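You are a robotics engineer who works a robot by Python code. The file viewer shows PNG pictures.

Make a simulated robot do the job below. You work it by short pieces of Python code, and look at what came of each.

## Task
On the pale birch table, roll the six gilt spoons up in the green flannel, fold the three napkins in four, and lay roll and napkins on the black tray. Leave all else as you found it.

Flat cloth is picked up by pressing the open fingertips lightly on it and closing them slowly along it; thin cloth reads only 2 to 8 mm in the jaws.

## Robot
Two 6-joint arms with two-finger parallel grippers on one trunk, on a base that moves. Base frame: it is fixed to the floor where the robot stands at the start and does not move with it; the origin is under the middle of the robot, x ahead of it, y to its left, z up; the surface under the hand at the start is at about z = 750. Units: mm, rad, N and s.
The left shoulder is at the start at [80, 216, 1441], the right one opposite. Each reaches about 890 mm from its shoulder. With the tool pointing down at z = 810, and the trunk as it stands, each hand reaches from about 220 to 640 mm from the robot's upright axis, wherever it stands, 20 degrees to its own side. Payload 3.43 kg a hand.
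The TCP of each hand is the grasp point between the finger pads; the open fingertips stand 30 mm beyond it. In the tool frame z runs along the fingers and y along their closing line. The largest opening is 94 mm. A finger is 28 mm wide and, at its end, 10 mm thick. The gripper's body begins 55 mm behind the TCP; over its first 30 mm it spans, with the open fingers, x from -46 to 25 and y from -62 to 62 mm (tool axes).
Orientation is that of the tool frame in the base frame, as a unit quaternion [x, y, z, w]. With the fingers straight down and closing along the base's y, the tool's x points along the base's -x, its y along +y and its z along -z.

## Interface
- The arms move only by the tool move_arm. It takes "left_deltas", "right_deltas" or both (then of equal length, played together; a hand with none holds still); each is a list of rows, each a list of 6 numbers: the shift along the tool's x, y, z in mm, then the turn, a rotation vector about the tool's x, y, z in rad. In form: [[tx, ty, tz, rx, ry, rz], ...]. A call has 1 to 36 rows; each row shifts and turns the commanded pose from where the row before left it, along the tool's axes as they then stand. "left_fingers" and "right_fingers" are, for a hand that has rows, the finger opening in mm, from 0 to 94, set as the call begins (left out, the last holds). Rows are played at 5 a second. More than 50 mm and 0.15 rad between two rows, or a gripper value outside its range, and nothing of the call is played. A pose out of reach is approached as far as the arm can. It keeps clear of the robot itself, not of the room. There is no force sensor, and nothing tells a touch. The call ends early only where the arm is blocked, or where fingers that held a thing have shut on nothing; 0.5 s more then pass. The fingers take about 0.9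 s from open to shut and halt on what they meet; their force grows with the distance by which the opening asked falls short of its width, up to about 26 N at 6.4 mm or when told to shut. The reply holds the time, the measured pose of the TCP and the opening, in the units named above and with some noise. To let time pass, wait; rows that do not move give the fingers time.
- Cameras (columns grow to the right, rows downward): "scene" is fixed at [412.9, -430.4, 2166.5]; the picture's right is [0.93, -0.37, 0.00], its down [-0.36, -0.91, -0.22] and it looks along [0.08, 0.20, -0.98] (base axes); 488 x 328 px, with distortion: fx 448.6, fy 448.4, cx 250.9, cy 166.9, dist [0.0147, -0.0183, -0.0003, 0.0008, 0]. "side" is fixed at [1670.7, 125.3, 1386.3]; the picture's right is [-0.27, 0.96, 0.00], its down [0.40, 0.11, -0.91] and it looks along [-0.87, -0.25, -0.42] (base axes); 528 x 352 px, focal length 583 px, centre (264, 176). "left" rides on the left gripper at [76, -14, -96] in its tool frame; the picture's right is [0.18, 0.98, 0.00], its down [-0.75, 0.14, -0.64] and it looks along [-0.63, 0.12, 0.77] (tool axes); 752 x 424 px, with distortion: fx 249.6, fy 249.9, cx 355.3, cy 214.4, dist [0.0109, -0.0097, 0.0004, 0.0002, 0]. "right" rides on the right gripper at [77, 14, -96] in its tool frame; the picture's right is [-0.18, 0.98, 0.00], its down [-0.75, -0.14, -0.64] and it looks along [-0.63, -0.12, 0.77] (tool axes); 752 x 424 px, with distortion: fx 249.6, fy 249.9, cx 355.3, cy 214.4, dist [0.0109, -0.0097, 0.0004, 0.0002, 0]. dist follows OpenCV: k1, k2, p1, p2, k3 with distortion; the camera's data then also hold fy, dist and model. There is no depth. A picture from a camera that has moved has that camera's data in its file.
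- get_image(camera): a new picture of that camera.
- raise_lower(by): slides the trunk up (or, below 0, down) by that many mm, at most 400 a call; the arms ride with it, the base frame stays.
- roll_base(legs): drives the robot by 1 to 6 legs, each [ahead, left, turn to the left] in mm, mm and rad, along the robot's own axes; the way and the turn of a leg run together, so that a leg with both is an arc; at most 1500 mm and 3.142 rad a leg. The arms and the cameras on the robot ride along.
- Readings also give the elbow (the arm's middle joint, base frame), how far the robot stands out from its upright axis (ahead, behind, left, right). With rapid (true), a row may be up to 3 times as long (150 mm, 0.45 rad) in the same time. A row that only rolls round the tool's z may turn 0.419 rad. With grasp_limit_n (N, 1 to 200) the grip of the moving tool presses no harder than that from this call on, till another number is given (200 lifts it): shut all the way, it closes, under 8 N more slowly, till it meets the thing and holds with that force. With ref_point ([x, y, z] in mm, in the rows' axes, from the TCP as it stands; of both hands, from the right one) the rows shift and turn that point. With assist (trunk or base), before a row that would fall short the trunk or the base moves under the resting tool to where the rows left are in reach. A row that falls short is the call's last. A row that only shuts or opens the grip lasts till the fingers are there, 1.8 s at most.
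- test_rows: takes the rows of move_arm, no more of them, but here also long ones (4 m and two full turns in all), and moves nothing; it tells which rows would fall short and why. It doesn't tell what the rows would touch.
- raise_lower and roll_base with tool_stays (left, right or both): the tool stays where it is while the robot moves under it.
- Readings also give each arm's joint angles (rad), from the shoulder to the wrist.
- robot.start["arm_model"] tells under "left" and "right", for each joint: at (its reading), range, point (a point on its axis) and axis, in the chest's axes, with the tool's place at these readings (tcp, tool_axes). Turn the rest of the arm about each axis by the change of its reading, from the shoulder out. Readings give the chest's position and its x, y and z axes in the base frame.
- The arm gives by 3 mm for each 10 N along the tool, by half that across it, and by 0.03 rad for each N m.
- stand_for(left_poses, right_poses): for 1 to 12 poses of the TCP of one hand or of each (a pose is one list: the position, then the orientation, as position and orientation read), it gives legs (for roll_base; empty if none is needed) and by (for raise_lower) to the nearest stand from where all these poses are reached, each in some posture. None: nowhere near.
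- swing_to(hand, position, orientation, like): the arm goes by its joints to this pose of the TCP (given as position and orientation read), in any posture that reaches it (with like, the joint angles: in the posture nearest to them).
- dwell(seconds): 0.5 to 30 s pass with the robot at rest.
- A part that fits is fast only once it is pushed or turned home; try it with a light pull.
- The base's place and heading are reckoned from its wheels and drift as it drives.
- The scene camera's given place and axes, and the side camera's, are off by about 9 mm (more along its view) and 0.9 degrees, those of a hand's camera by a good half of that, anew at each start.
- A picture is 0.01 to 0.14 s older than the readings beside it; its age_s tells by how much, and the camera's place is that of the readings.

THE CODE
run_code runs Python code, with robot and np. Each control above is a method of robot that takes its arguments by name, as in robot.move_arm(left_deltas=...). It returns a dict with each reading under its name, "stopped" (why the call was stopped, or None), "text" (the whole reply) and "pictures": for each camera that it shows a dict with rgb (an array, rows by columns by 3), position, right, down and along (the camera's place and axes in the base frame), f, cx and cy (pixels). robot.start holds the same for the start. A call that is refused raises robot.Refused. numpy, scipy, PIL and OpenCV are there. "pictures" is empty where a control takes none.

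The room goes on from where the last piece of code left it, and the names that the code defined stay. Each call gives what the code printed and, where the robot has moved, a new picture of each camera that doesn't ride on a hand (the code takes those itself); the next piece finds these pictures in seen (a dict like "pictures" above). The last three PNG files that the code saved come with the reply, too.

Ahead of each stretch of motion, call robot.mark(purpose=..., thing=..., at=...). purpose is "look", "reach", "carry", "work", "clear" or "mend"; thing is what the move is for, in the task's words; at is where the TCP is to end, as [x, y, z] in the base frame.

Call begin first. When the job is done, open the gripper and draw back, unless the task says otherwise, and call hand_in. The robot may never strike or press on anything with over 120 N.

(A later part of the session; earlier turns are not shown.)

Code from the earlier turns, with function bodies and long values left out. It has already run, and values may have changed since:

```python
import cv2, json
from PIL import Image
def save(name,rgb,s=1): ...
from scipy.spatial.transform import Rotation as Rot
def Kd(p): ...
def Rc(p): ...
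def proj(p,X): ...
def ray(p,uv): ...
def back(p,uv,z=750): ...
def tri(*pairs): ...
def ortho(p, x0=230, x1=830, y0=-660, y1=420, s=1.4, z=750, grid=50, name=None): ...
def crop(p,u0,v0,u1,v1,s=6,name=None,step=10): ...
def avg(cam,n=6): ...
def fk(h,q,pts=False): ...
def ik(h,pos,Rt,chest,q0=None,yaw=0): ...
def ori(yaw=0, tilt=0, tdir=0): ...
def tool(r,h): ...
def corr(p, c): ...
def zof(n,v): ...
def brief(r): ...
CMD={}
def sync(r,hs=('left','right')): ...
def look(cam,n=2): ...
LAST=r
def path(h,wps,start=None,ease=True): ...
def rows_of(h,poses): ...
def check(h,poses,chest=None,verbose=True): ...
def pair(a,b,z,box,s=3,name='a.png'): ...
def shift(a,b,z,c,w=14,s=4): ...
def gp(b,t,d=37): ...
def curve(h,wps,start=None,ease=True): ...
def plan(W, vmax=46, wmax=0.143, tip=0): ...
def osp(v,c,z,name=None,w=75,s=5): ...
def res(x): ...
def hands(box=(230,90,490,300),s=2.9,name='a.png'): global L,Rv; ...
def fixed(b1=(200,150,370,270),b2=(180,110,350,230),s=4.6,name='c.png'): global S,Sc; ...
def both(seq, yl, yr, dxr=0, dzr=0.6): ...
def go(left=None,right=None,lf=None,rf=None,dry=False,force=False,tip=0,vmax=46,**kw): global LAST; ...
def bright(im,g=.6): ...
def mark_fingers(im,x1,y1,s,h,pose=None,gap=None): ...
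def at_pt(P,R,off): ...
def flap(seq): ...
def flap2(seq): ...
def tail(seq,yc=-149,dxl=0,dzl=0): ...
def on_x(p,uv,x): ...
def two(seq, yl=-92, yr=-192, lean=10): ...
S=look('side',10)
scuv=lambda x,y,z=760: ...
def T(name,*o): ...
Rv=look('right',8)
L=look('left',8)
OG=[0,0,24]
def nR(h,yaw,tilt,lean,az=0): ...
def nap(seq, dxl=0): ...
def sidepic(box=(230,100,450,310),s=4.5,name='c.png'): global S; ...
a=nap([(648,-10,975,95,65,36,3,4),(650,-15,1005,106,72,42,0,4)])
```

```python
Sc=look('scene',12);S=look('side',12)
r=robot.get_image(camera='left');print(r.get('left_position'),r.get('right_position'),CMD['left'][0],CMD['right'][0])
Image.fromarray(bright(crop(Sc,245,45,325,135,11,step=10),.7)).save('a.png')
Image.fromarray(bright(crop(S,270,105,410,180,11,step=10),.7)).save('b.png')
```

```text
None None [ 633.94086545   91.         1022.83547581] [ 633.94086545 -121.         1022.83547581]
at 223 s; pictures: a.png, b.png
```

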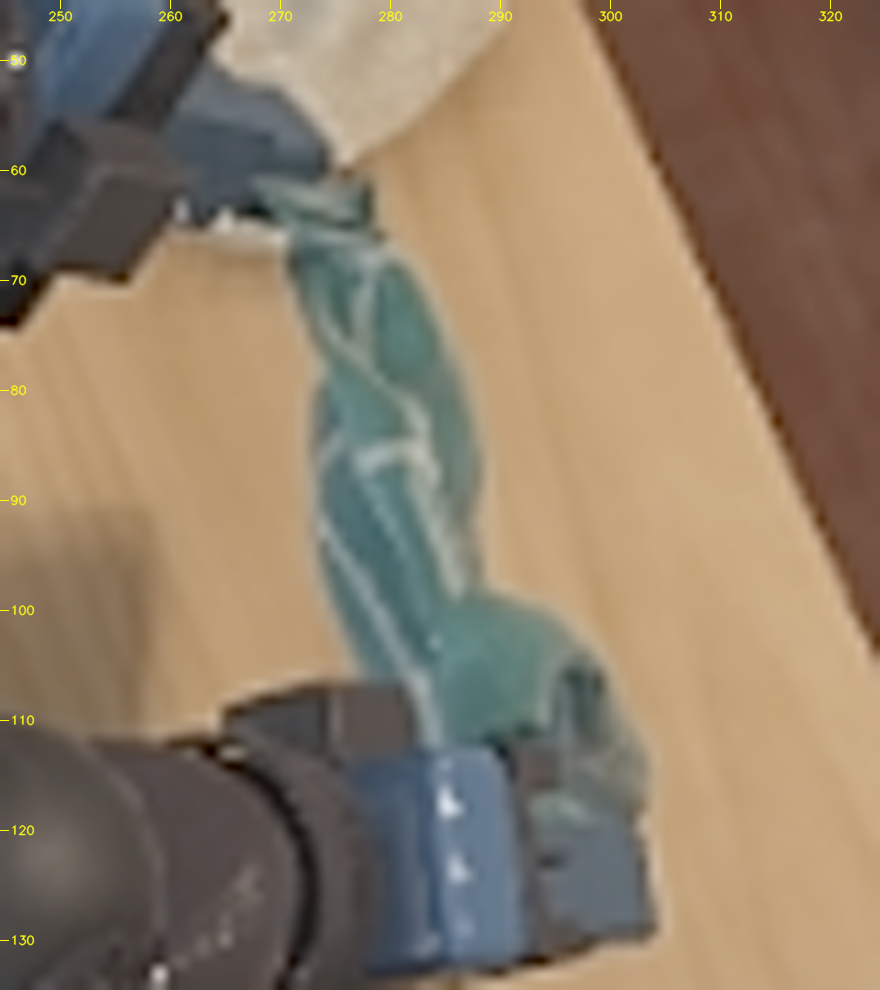

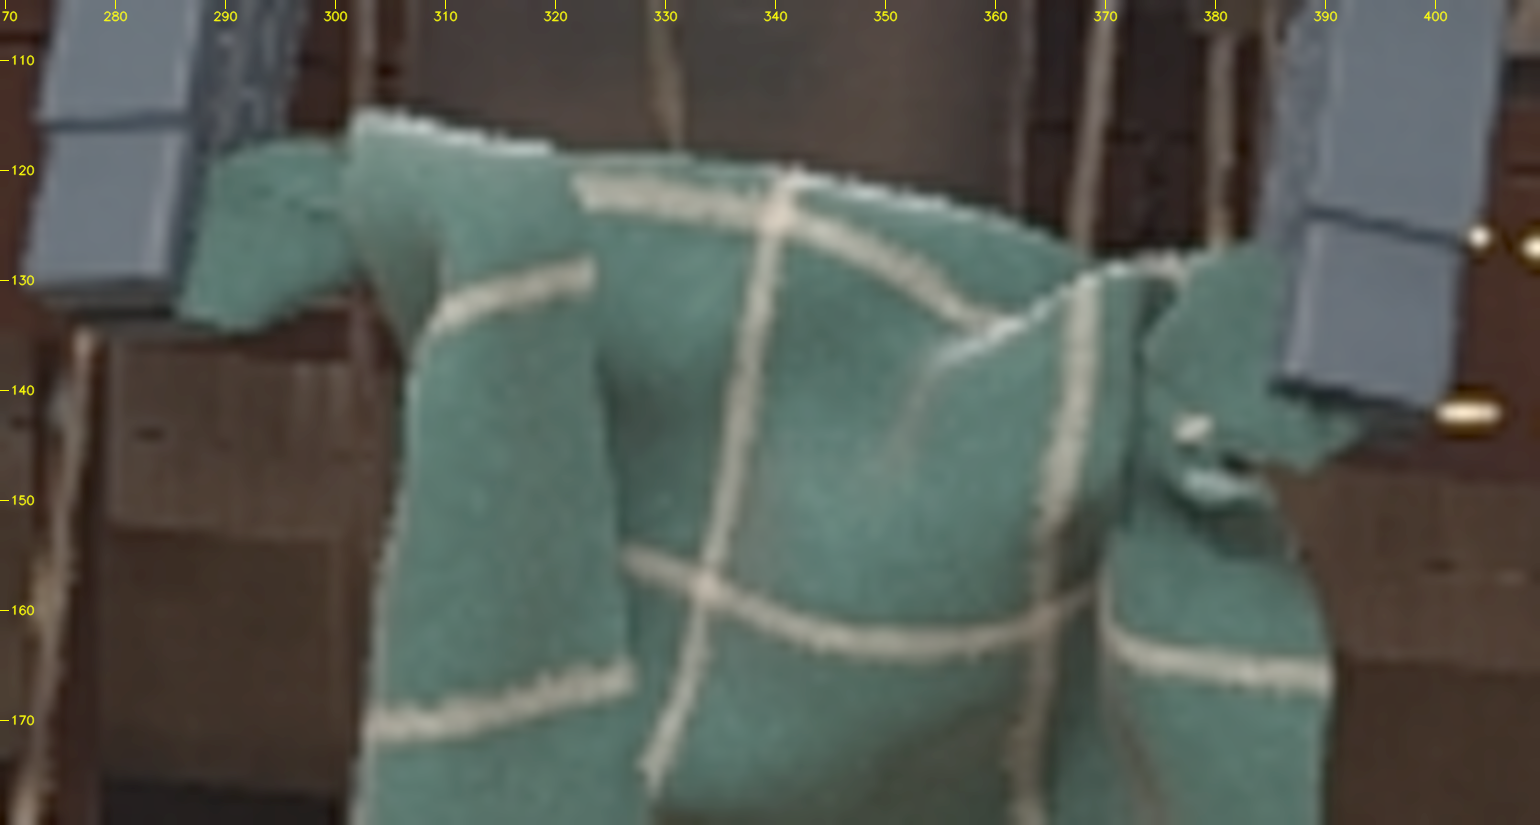

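```python
robot.mark(purpose='mend',thing='teal napkin (untwist)',at=[635,-60,1120])
RR=nR('right',72,42,0)
go(right=[(at_pt([650,-80,1008],RR,OG),RR,3)])
go(lf=50,grasp_limit_n=200)
RR2=nR('right',85,58,0);RL=nR('left',80,42,20)
go(right=[(at_pt([655,-60,1060],nR('right',78,50,0),OG),nR('right',78,50,0),4),(at_pt([660,-50,1125],RR2,OG),RR2,5)],left=[(at_pt([635,135,1005],nR('left',74,42,8),OG),nR('left',74,42,8),4),(at_pt([625,170,975],RL,OG),RL,5)],grasp_limit_n=8)
robot.dwell(seconds=1)
hands(box=(150,0,600,330),s=1.7,name='a.png');sidepic((230,40,450,290),4)
```

```text
t=224.2 stop=None | l [633.6, 91.3, 1023.2] gap 2.5 err [-0.3, 0.3, 0.4] 0.001 | r [633.9, -79.2, 1026.5] gap 6.2 err [-0.0, 0.8, 0.7] 0.004
t=225.2 stop=None | l [634.1, 91.2, 1022.9] gap 50.0 err [0.2, 0.2, 0.1] 0.001 | r [633.8, -79.8, 1026.2] gap 6.2 err [-0.1, 0.2, 0.4] 0.004
left rows 9 max step 16 turn 0.061 ik err 0.2 margin 0.14 dq 0.11 elbow z 977 [ 0.51 -0.07  2.27  0.65 -1.68 -1.79]
right rows 9 max step 18 turn 0.057 ik err 0.2 margin 0.30 dq 0.05 elbow z 992 [-0.86  0.32  2.21 -0.7  -1.68 -1.03]
t=227.6 stop=None | l [609.9, 178.5, 992.2] gap 50.0 err [-0.0, 0.3, 0.4] 0.001 | r [639.2, -49.9, 1137.6] gap 6.2 err [-0.4, 0.1, -0.1] 0.004
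at 229 s; pictures: scene, side, a.png, c.png
```

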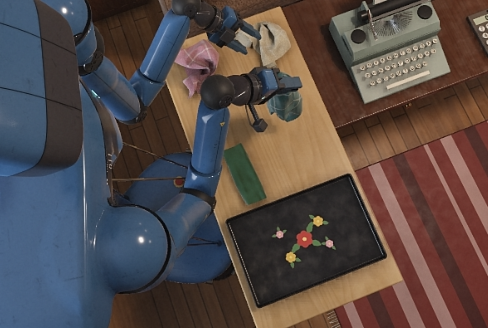

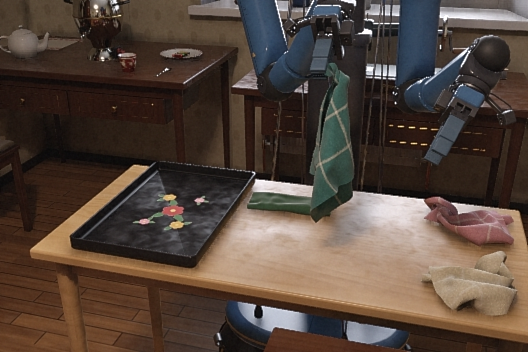

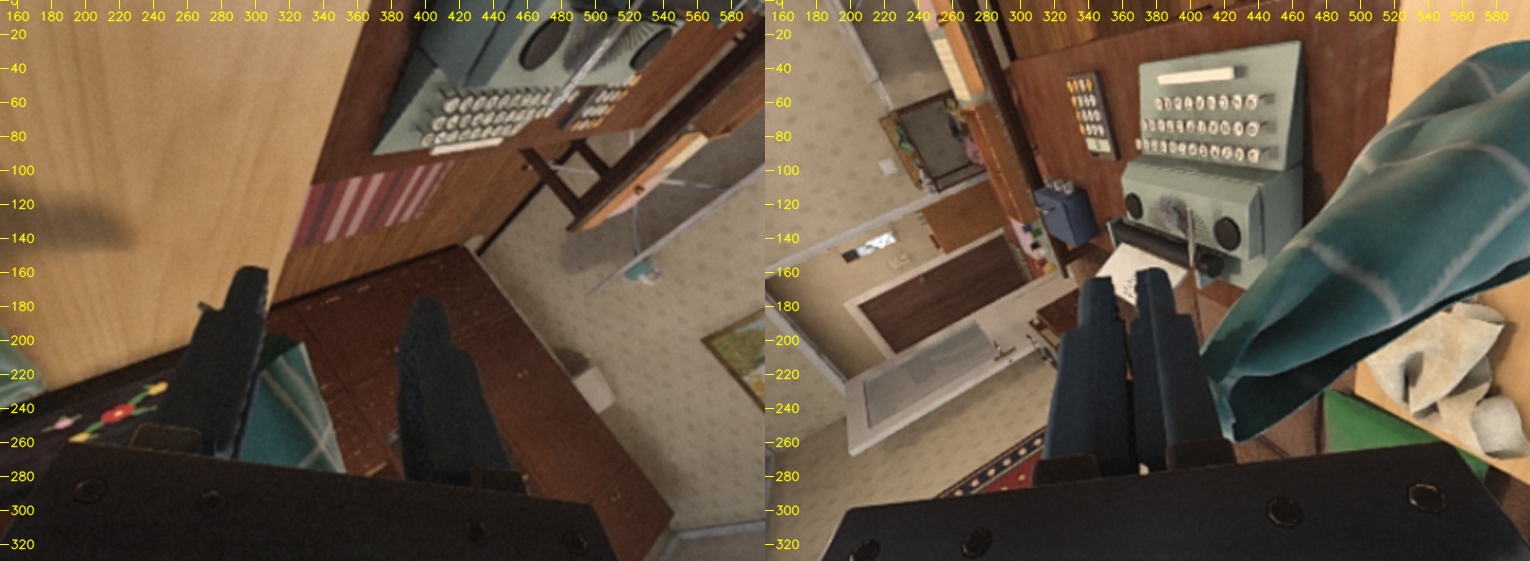

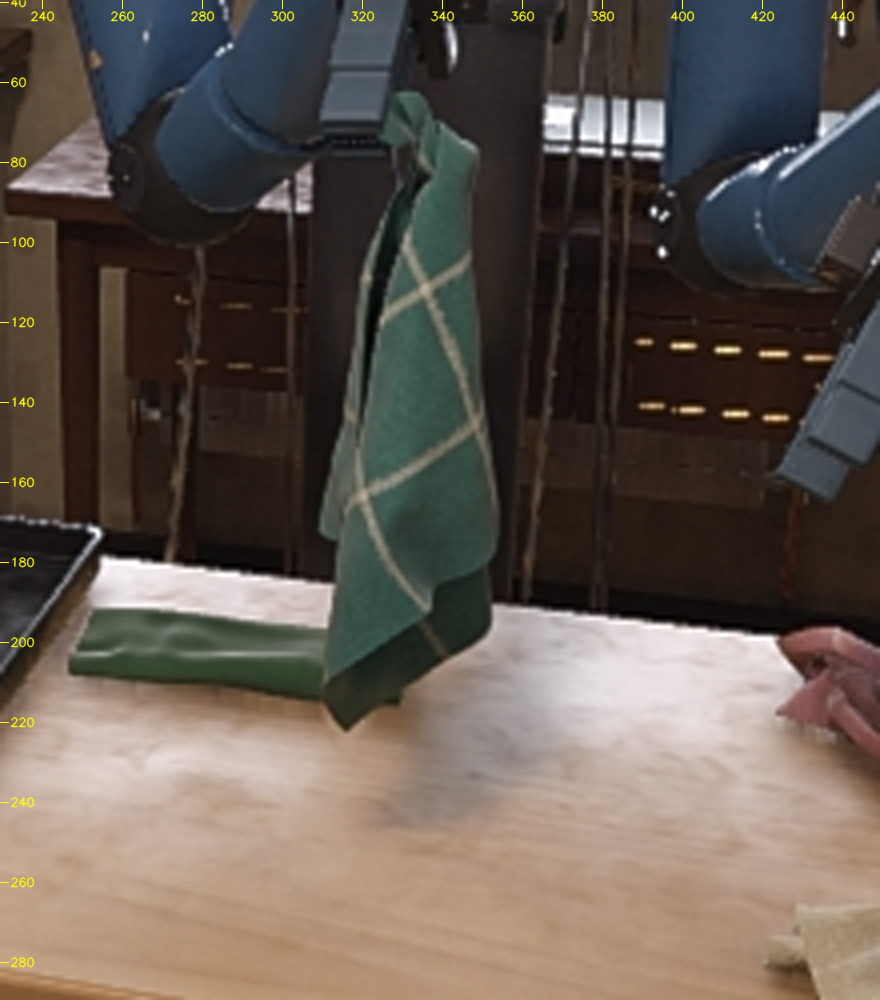

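```python
Rv=look('right',6);Sc=look('scene',10);L=look('left',6)
Image.fromarray(bright(crop(Rv,390,0,752,280,4,step=20),.7)).save('a.png')
Image.fromarray(np.hstack([bright(crop(Sc,245,60,320,135,10,step=10),.7),bright(crop(L,250,160,400,310,5,step=10),.7)])).save('b.png')
```

```text
at 230 s; pictures: a.png, b.png
```

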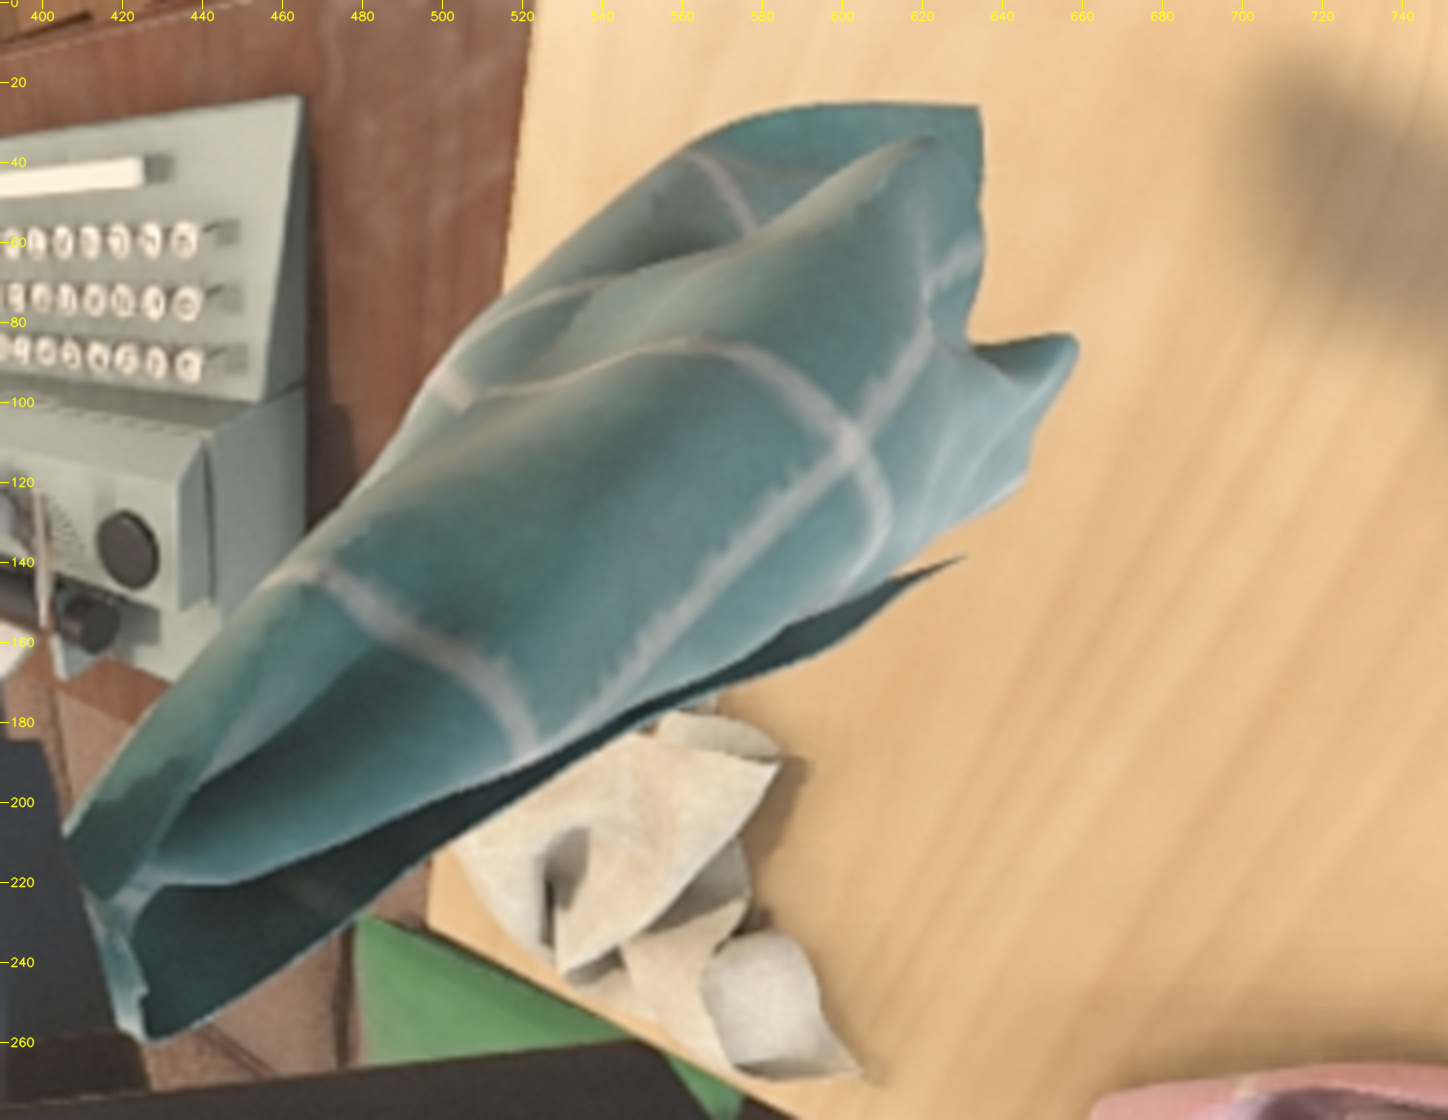

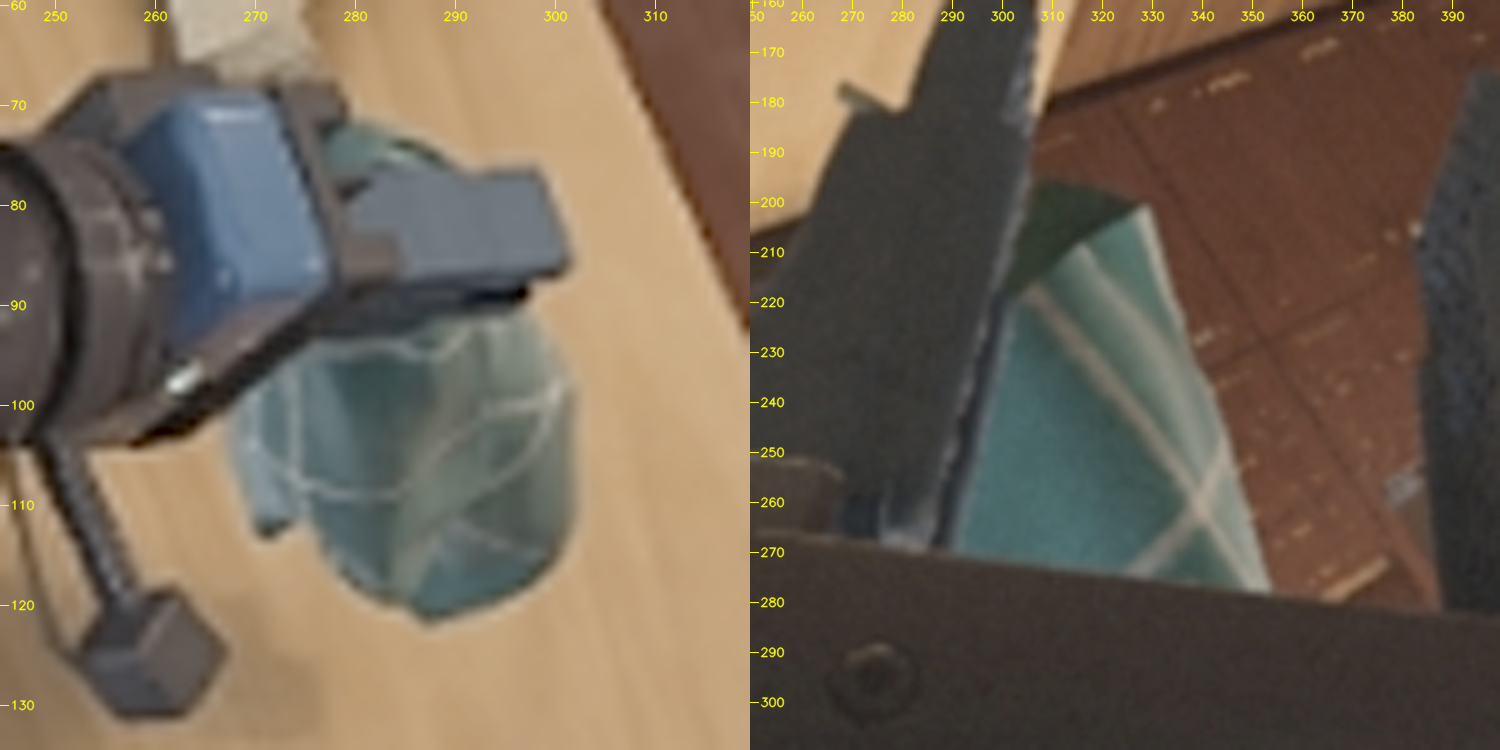

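```python
G=CMD['right'][0]+CMD['right'][1]@np.array([0,0,24.]);print(G)
def TT(name,*o):
    r=tri(*o);print(name,r[0].round(1),'res',[float(np.abs(e).max().round(1)) for e in r[1]],'d',np.linalg.norm(r[0]-G).round(0));return r[0]
TT('a',(Rv,(633.5,26.5)),(S,(310.5,210)))
TT('a2',(Rv,(633.5,26.5)),(Sc,(287.5,121.5)))
TT('b',(Rv,(658,85)),(S,(316,222)))
TT('b2',(Rv,(658,85)),(Sc,(271,113)))
TT('b3',(Rv,(658,85)),(L,(268,177)))
TT('c',(Rv,(631,139)),(L,(268,177)))
TT('d',(Rv,(620,35)),(S,(309,172)))
TT('e',(L,(328,201)),(S,(336,191)))
Image.fromarray(bright(crop(S,290,50,370,235,5.5,step=10),.7)).save('a.png')
```

```text
[ 660.  -50. 1125.]
a [653.9 -52.8 843.2] res [3.9, 1.5] d 282.0
a2 [665.3 -40.6 806.8] res [1.3, 0.3] d 318.0
b [635.3 -21.3 817.9] res [31.1, 12.5] d 309.0
b2 [618.  -13.1 867. ] res [0.6, 0.1] d 264.0
b3 [633.4  -1.8 844.9] res [17.0, 8.4] d 285.0
c [625.6  36.7 869.1] res [8.1, 4.9] d 272.0
d [636.1 -63.5 917.7] res [2.3, 0.7] d 209.0
e [6.995e+02 2.000e-01 9.124e+02] res [1.0, 0.7] d 222.0
at 230 s; pictures: a.png
```

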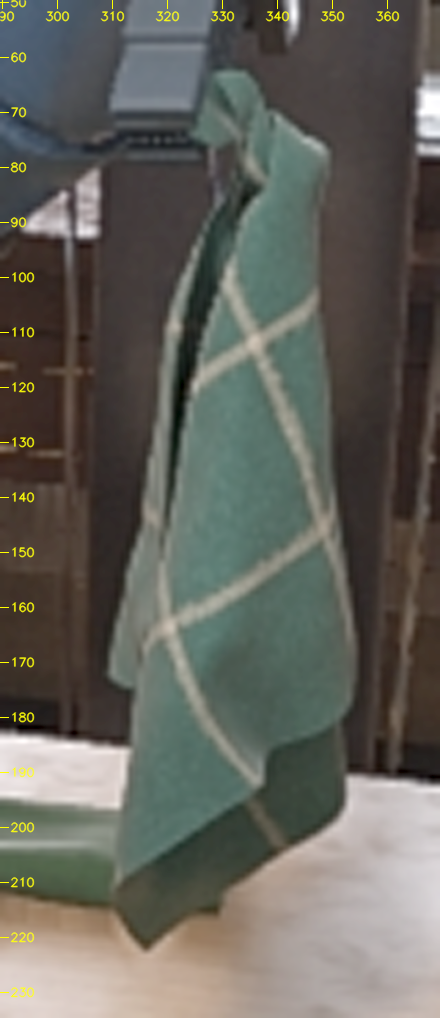

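```python
robot.mark(purpose='reach',thing='teal napkin (second corner)',at=[545,45,905])
R1=ori(0,62,0)
go(left=[([560,130,950],nR('left',45,52,10),6),([540,50,910],R1,6)],lf=70)
L=look('left',4);Rv=look('right',4);S=look('side',4)
Image.fromarray(bright(crop(L,180,0,560,300,3,step=20),.7)).save('a.png')
Image.fromarray(bright(crop(Rv,480,0,752,220,4,step=20),.7)).save('b.png')
```

```text
left rows 13 max step 17 turn 0.138 ik err 0.1 margin 0.18 dq 0.45 elbow z 977 [-0.41 -0.61  2.24 -0.59 -0.68  0.68]
t=232.9 stop=None | l [539.6, 49.8, 910.2] gap 70.0 err [-0.4, -0.2, 0.2] 0.003 | r [639.2, -49.9, 1137.5] gap 6.2 err [-0.4, 0.1, -0.2] 0.004
at 233 s; pictures: scene, side, a.png, b.png
```

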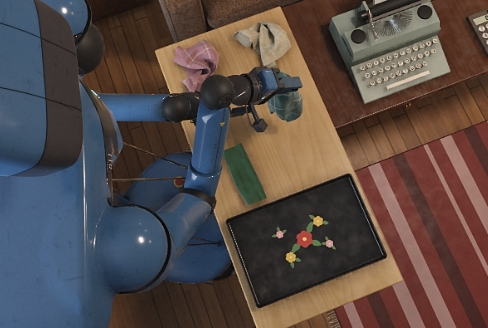

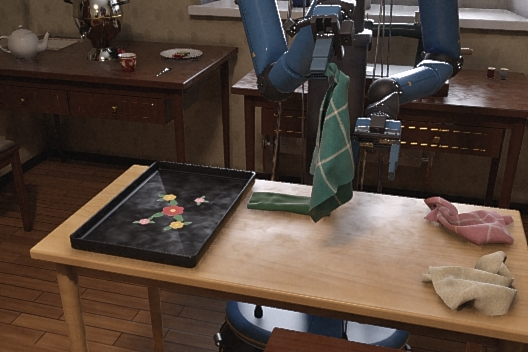

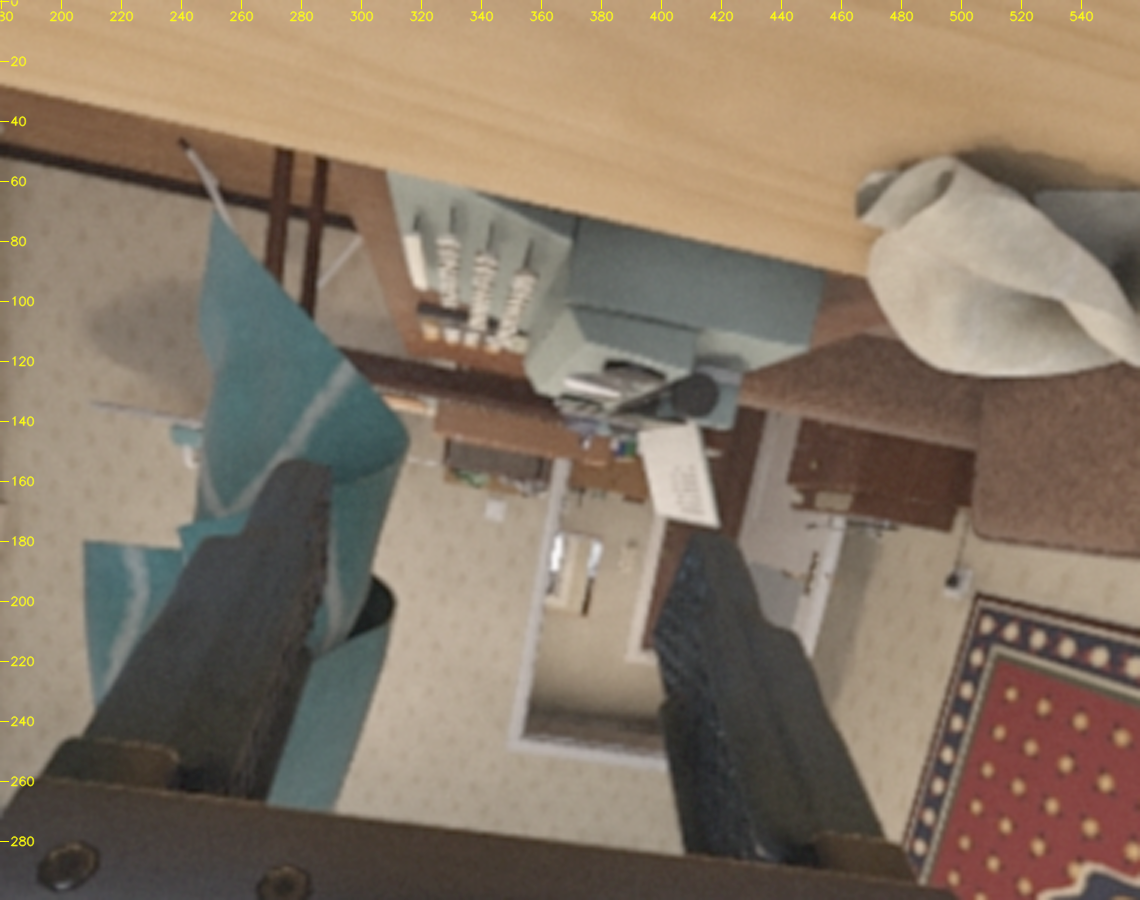

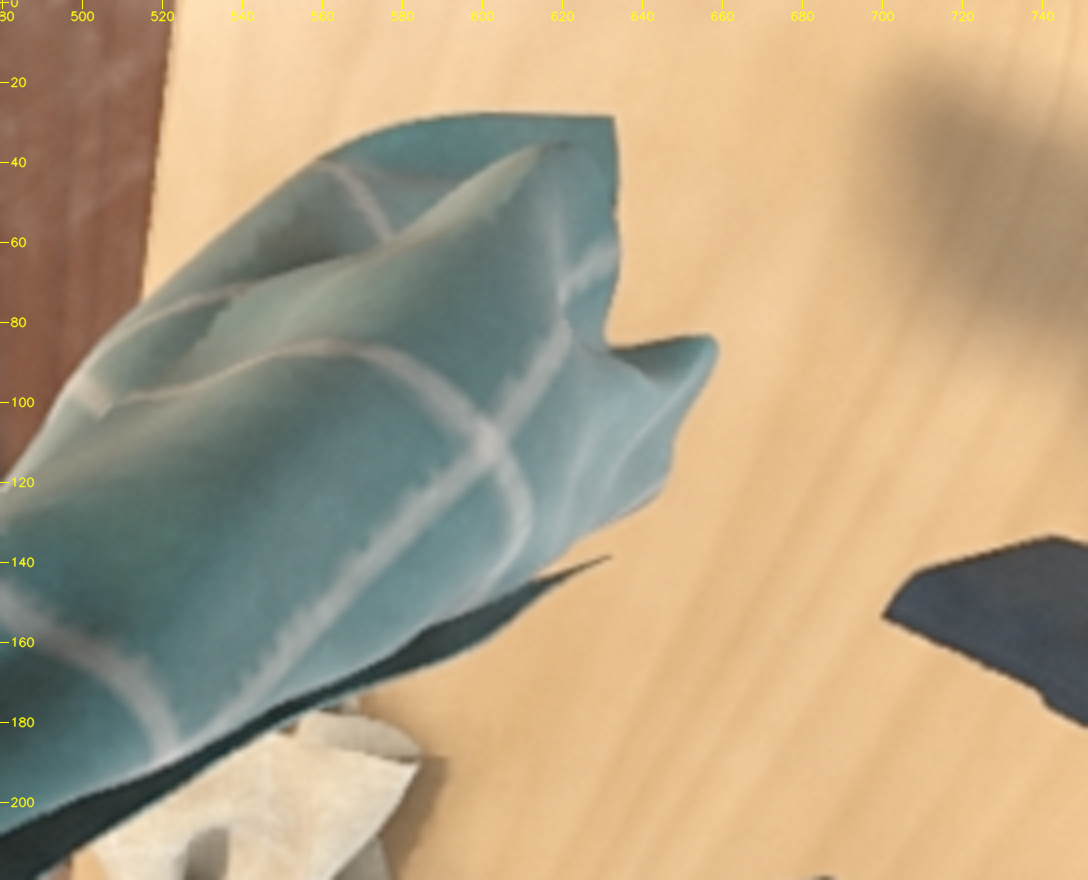

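```python
def ray(p,uv,zs): return np.array([back(p,uv,z) for z in zs])
print(ray(Rv,(632,138.5),[940,920,900,880,860]).round(0), proj(L,ray(Rv,(632,138.5),[940,920,900,880,860])).round(0))
TT('bottom',(Rv,(632.5,28.5)),(L,(250.5,69)),(S,(316,222)))
TT('d',(Rv,(620,35)),(L,(207.5,180)),(S,(309,172)))
TT('b',(Rv,(658,85)),(L,(239,175)))
L0=L
go(left=[([542,0,915],R1,5)],lf=80)
L=look('left',4);Rv=look('right',4)
Image.fromarray(bright(crop(L,240,40,480,300,4,step=20),.7)).save('a.png')
```

```text
Traceback (most recent call last):
  File "code92", line 2, in <module>
    print(ray(Rv,(632,138.5),[940,920,900,880,860]).round(0), proj(L,ray(Rv,(632,138.5),[940,920,900,880,860])).round(0))
          ~~~^^^^^^^^^^^^^^^^^^^^^^^^^^^^^^^^^^^^^^
  File "code92", line 1, in ray
    def ray(p,uv,zs): return np.array([back(p,uv,z) for z in zs])
                                       ~~~~^^^^^^^^
  File "code2", line 26, in back
    v=ray(p,uv); t=(z-p['position'][2])/v[:,2]
TypeError: ray() missing 1 required positional argument: 'zs'
at 233 s; pictures: none, as the robot has not moved
```

```python
def ray(p,uv):
    K,d=Kd(p)
    n=cv2.undistortPoints(np.array(uv,float).reshape(-1,1,2),K,d).reshape(-1,2)
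    v=np.c_[n,np.ones(len(n))]@Rc(p)
    return v/np.linalg.norm(v,axis=1,keepdims=True)
def along_ray(p,uv,zs): return np.array([back(p,uv,z) for z in zs])
q=along_ray(Rv,(632,138.5),[940,920,900,880,860]);print(q.round(0),proj(L,q).round(0))
TT('bottom',(Rv,(632.5,28.5)),(L,(250.5,69)),(S,(316,222)))
TT('d',(Rv,(620,35)),(L,(207.5,180)),(S,(309,172)))
TT('b',(Rv,(658,85)),(L,(239,175)))
L0=L
go(left=[([542,0,915],R1,5)],lf=80)
L=look('left',4);Rv=look('right',4)
Image.fromarray(bright(crop(L,240,40,480,300,4,step=20),.7)).save('a.png')
```

```text
[[603.  -3. 940.]
 [608.   8. 920.]
 [612.  18. 900.]
 [617.  29. 880.]
 [622.  39. 860.]] [[268. 223.]
 [286. 199.]
 [303. 176.]
 [320. 152.]
 [337. 130.]]
bottom [660.3 -43.  819.8] res [0.8, 0.8, 0.3] d 305.0
d [636.1 -63.5 918.3] res [1.8, 0.8, 0.7] d 209.0
b [608.4 -28.1 907.4] res [0.9, 0.8] d 225.0
t=234.2 stop=None | l [542.0, 0.2, 915.1] gap 80.0 err [0.0, 0.2, 0.1] 0.003 | r [639.2, -49.8, 1137.5] gap 6.2 err [-0.4, 0.2, -0.2] 0.004
at 234 s; pictures: scene, side, a.png
```

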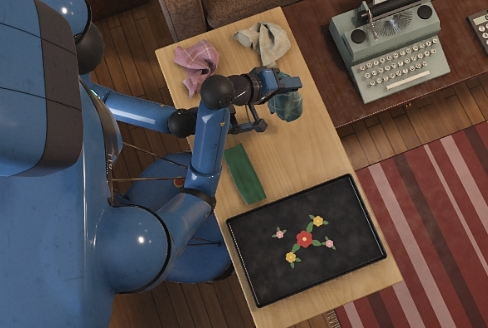

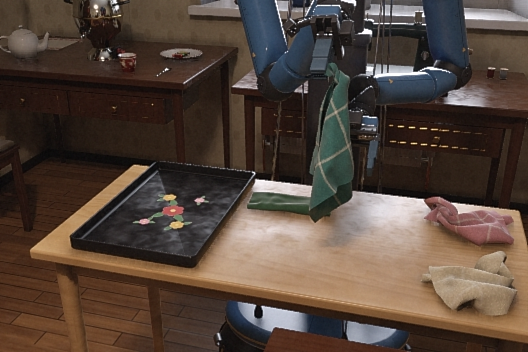

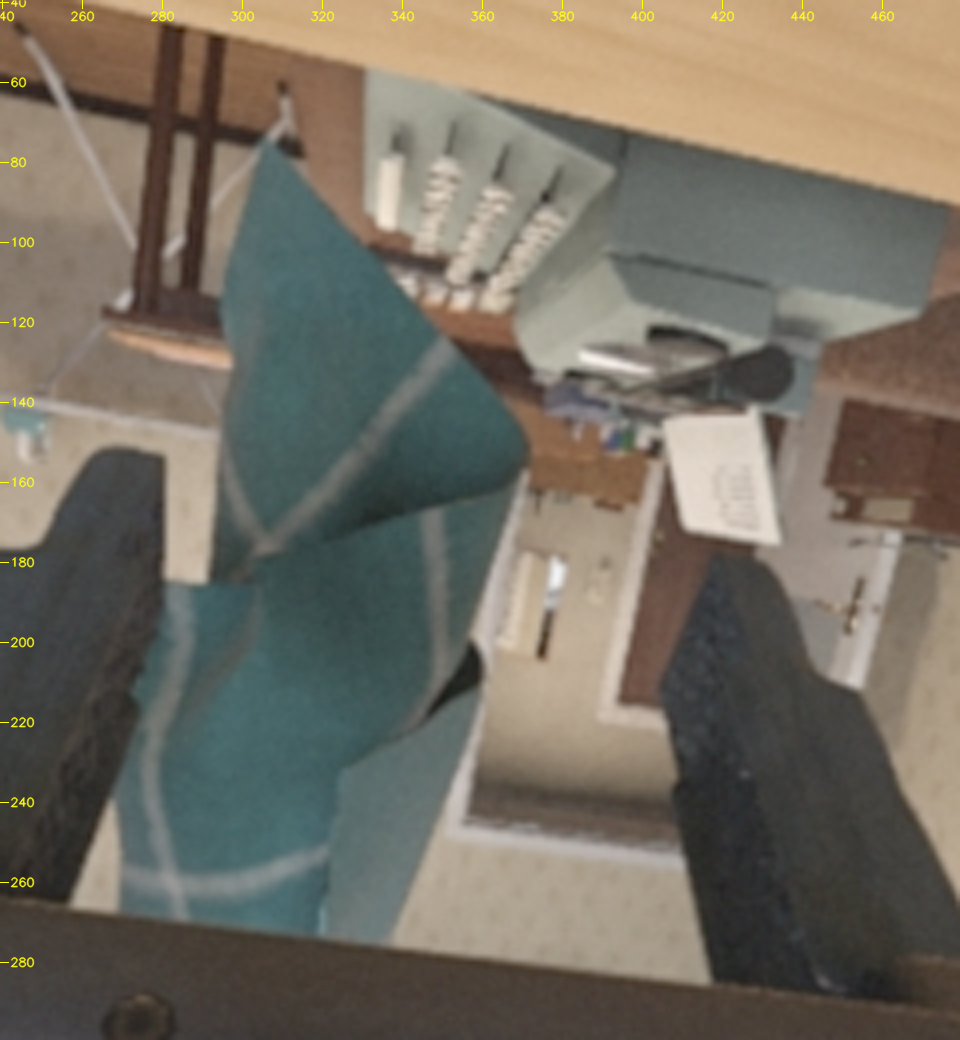

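```python
L=look('left',10);Rv=look('right',6)
c=TT('c',(Rv,(632,138.5)),(L,(325,232)))
print(proj(L,np.array([608.4,-28.1,907.4])), proj(L,np.array([636.1,-63.5,918.3])), proj(L,np.array([699.5,0,912.4])))
TT('e',(L,(360,205)),(L0,(311,200)))
TT('f',(L,(371,152)),(L0,(316,145)))
Image.fromarray(bright(crop(L,260,150,390,280,8,step=10),.55)).save('a.png')
Image.fromarray(bright(crop(Rv,520,60,680,200,7,step=10),.6)).save('b.png')
```

```text
c [601.9  -6.8 945.3] res [2.0, 1.4] d 194.0
[306.13873596 179.92591642] [266.52742506 183.10555039] [338.07192241 181.84844473]
e [660.9  24.  927.7] res [1.0, 1.0] d 211.0
f [642.8  22.8 875.1] res [1.4, 1.4] d 261.0
at 234 s; pictures: a.png, b.png
```

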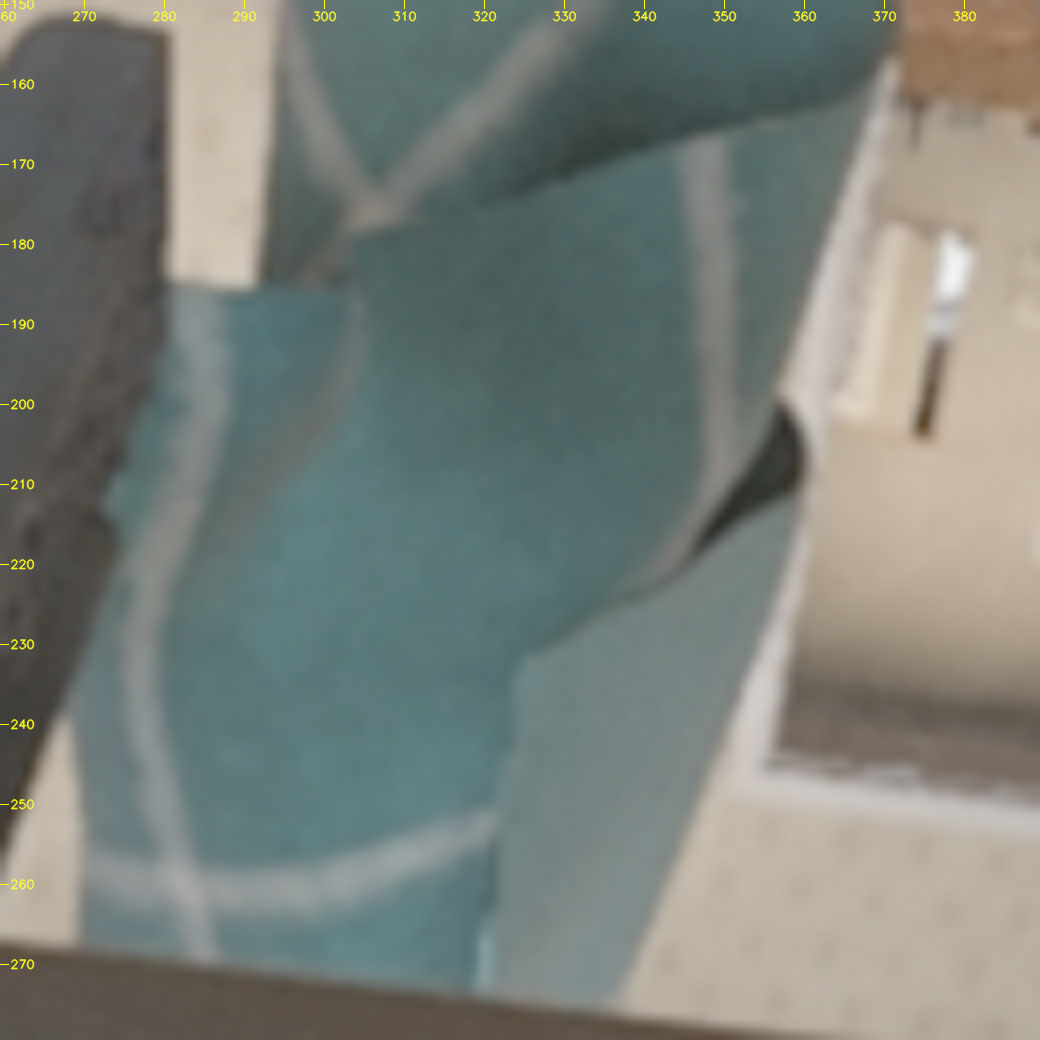

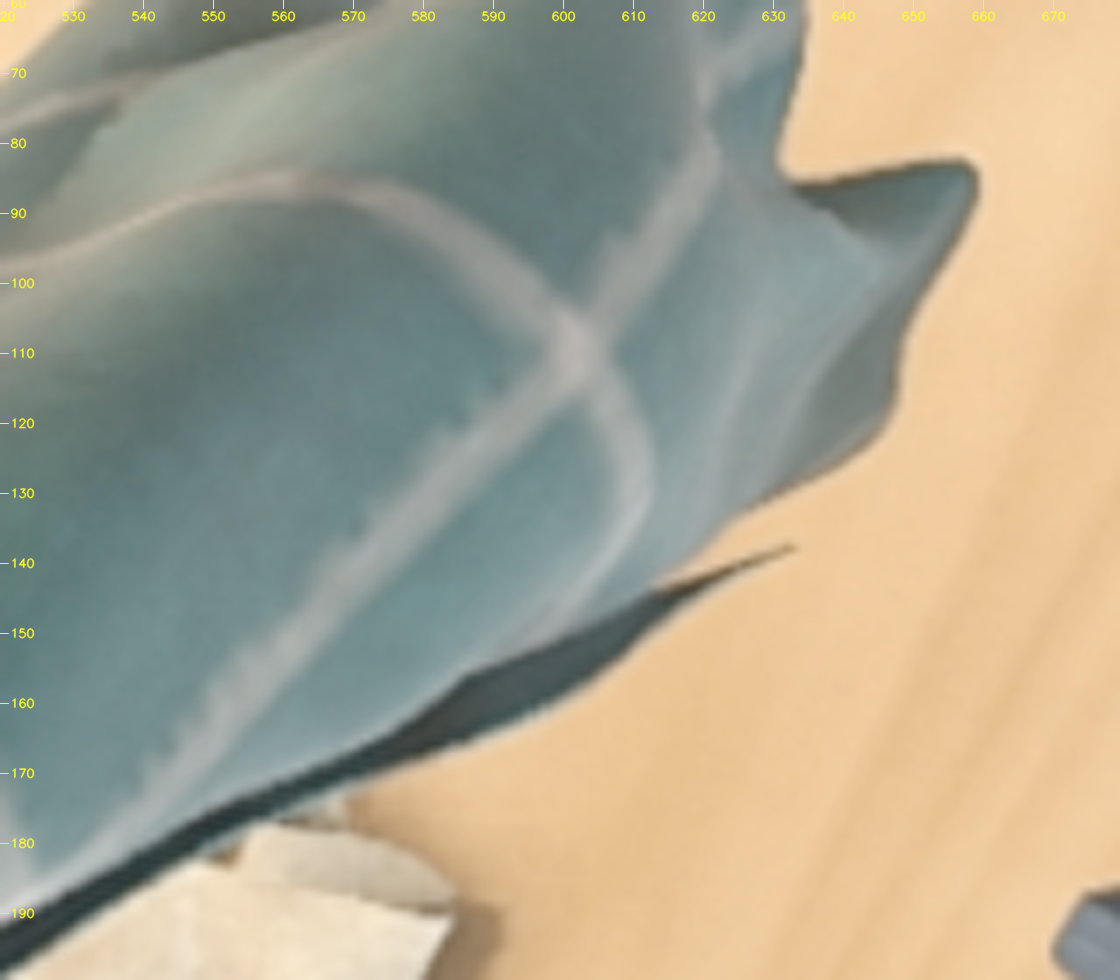

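```python
R2=Rot.from_euler('z',5,degrees=True).as_matrix()@ori(0,72,0)
robot.mark(purpose='reach',thing='teal napkin (second corner)',at=list(at_pt(c,R2,[9,-13,10]).round()))
go(left=[(at_pt(c,R2,[9,-13,48]),R2,4),(at_pt(c,R2,[9,-13,10]),R2,5)],lf=40)
L=look('left',4);Rv=look('right',4)
Image.fromarray(np.hstack([bright(crop(L,270,120,430,280,5,step=10),.6),bright(crop(Rv,540,50,700,210,5,step=10),.6)])).save('a.png')
```

```text
left rows 9 max step 19 turn 0.067 ik err 0.2 margin 0.30 dq 0.08 elbow z 994 [-0.61 -0.41  2.18 -0.93 -0.85  0.98]
t=236.5 stop=None | l [594.5, 5.6, 957.3] gap 50.0 err [0.4, -0.0, 0.4] 0.004 | r [639.2, -49.8, 1137.5] gap 6.2 err [-0.4, 0.2, -0.2] 0.004
at 237 s; pictures: scene, side, a.png
```

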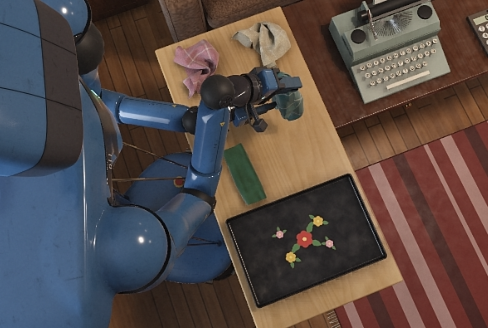

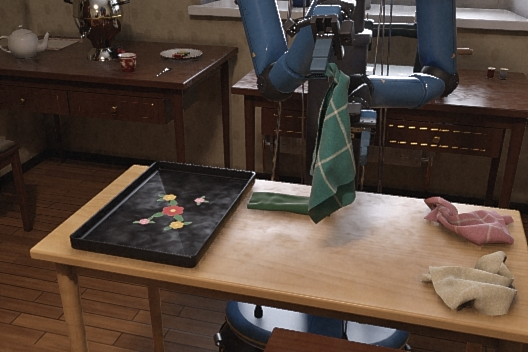

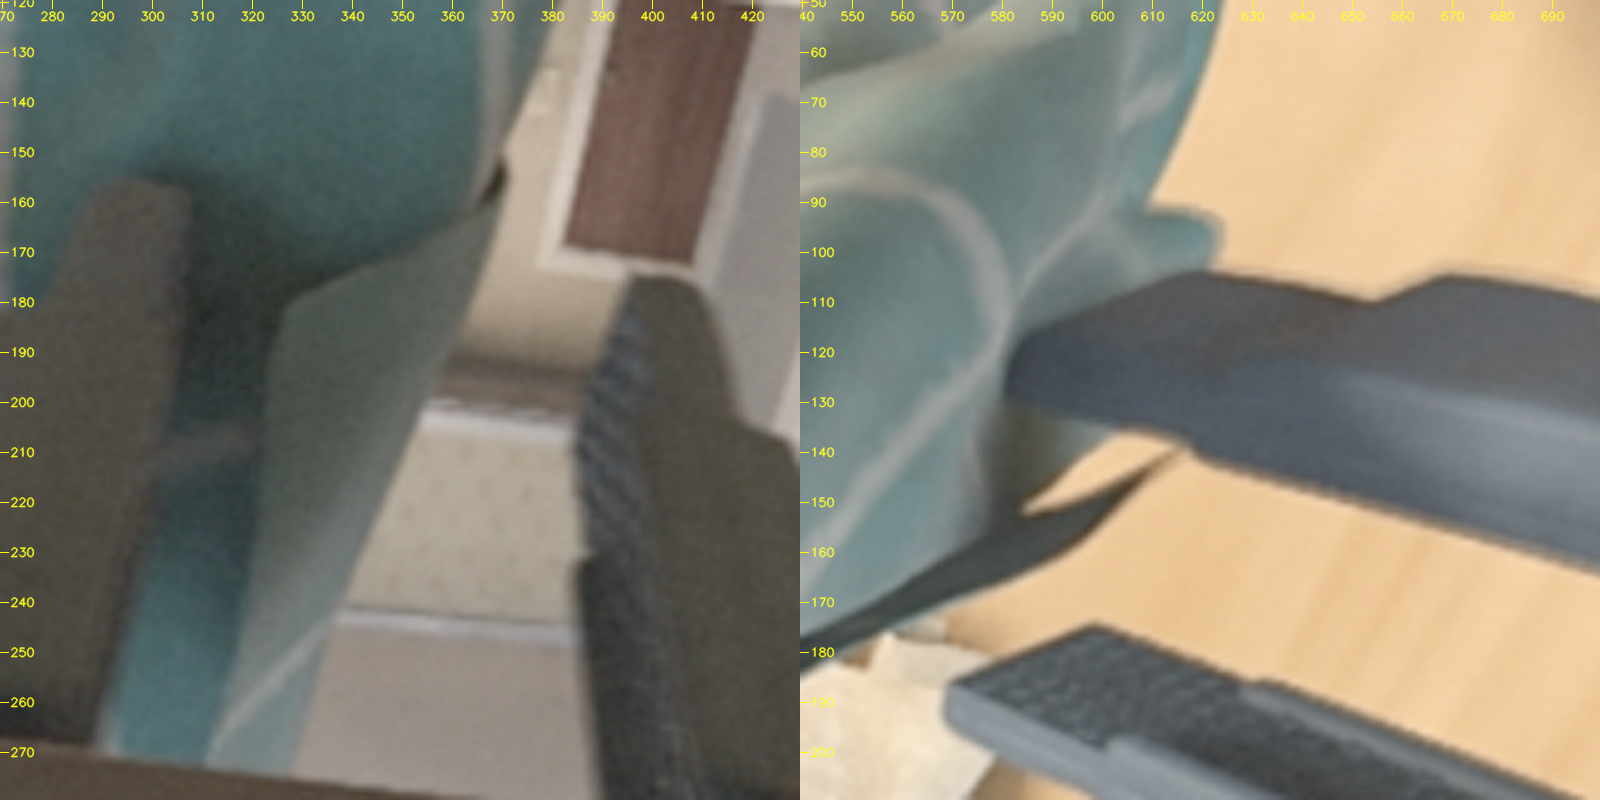

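```python
c=TT('c',(Rv,(617.5,139)),(L,(327,180)))
p,R=tool(LAST,'left');print((R.T@(c-p)).round(1))
```

```text
c [609.4  -4.5 945.2] res [1.8, 1.8] d 192.0
[  7.1 -11.4  17. ]
at 237 s; pictures: none, as the robot has not moved
```

```python
go(left=[(CMD['left'][0]+R2@np.array([0,-4,4.]),R2,3)],lf=0,grasp_limit_n=9)
if LAST['left_finger_gap']>6: go(lf=0)
L=look('left',4);Rv=look('right',4)
Image.fromarray(np.hstack([bright(crop(L,270,120,430,280,5,step=10),.6),bright(crop(Rv,540,50,700,210,5,step=10),.6)])).save('a.png')
```

```text
t=238.8 stop=None | l [598.3, 2.6, 955.8] gap 29.0 err [0.1, 0.6, 0.1] 0.004 | r [639.2, -49.8, 1137.5] gap 6.2 err [-0.4, 0.2, -0.2] 0.004
t=239.5 stop=None | l [598.1, 1.7, 955.8] gap 17.2 err [-0.1, -0.3, 0.1] 0.006 | r [639.2, -49.8, 1137.5] gap 6.2 err [-0.4, 0.2, -0.2] 0.004
at 240 s; pictures: scene, side, a.png
```

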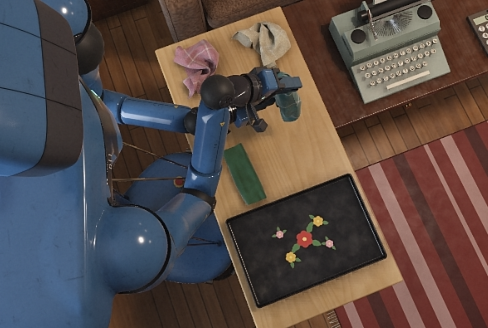

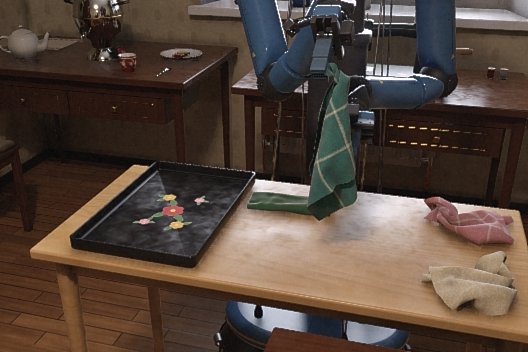

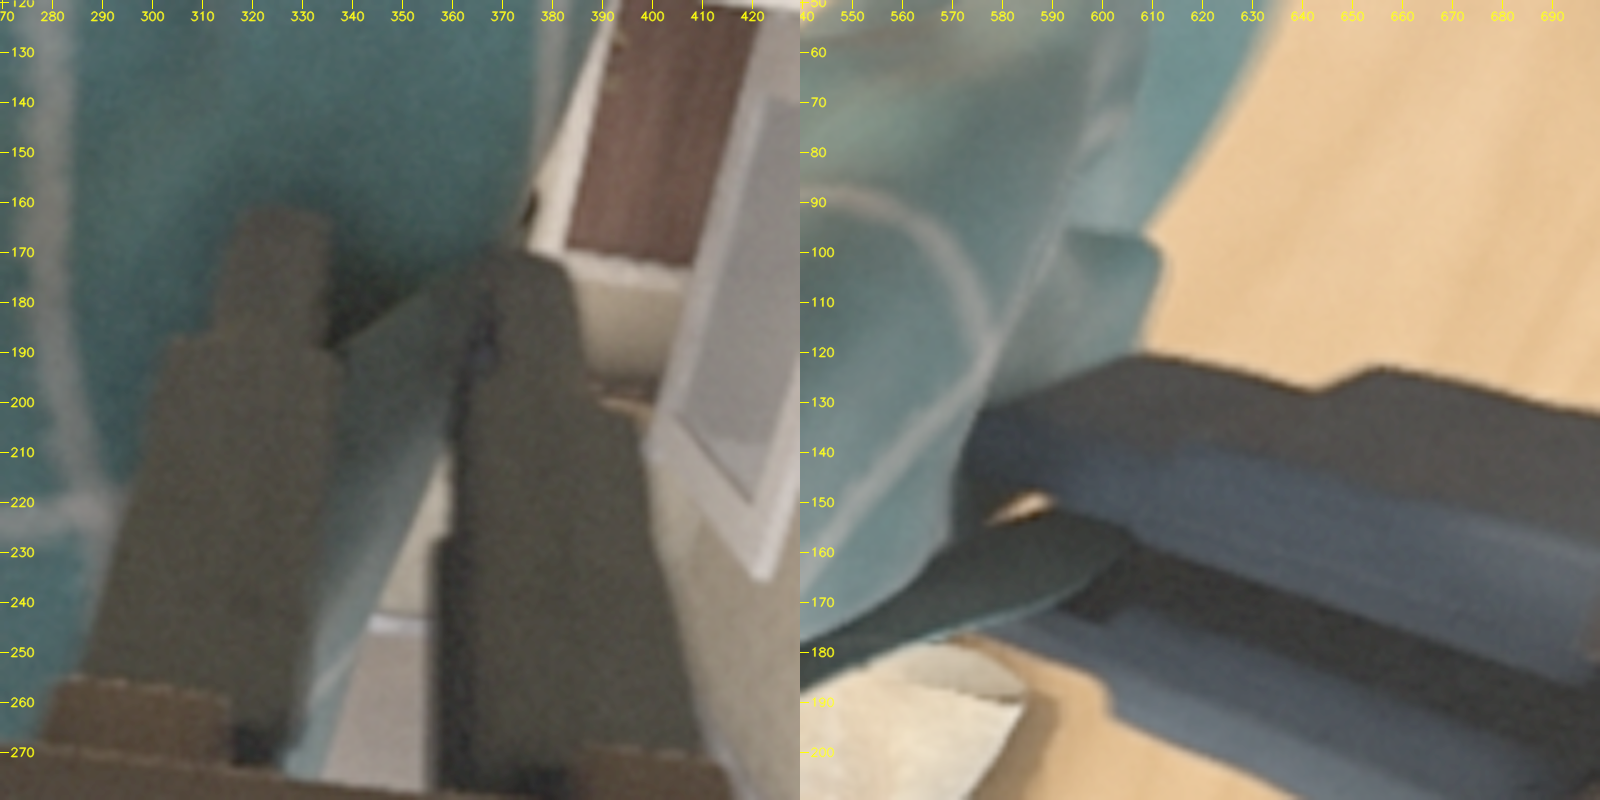

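```python
r=robot.dwell(seconds=1);LAST=r;brief(r)
L=look('left',4);Rv=look('right',4)
Image.fromarray(np.hstack([bright(crop(L,270,120,430,280,5,step=10),.6),bright(crop(Rv,540,80,700,240,5,step=10),.6)])).save('a.png')
```

```text
t=242.2 stop=None | l [598.1, 2.5, 955.9] gap 1.8 err [-0.1, 0.5, 0.2] 0.001 | r [639.2, -49.8, 1137.5] gap 6.2 err [-0.4, 0.2, -0.2] 0.004
at 242 s; pictures: scene, side, a.png
```

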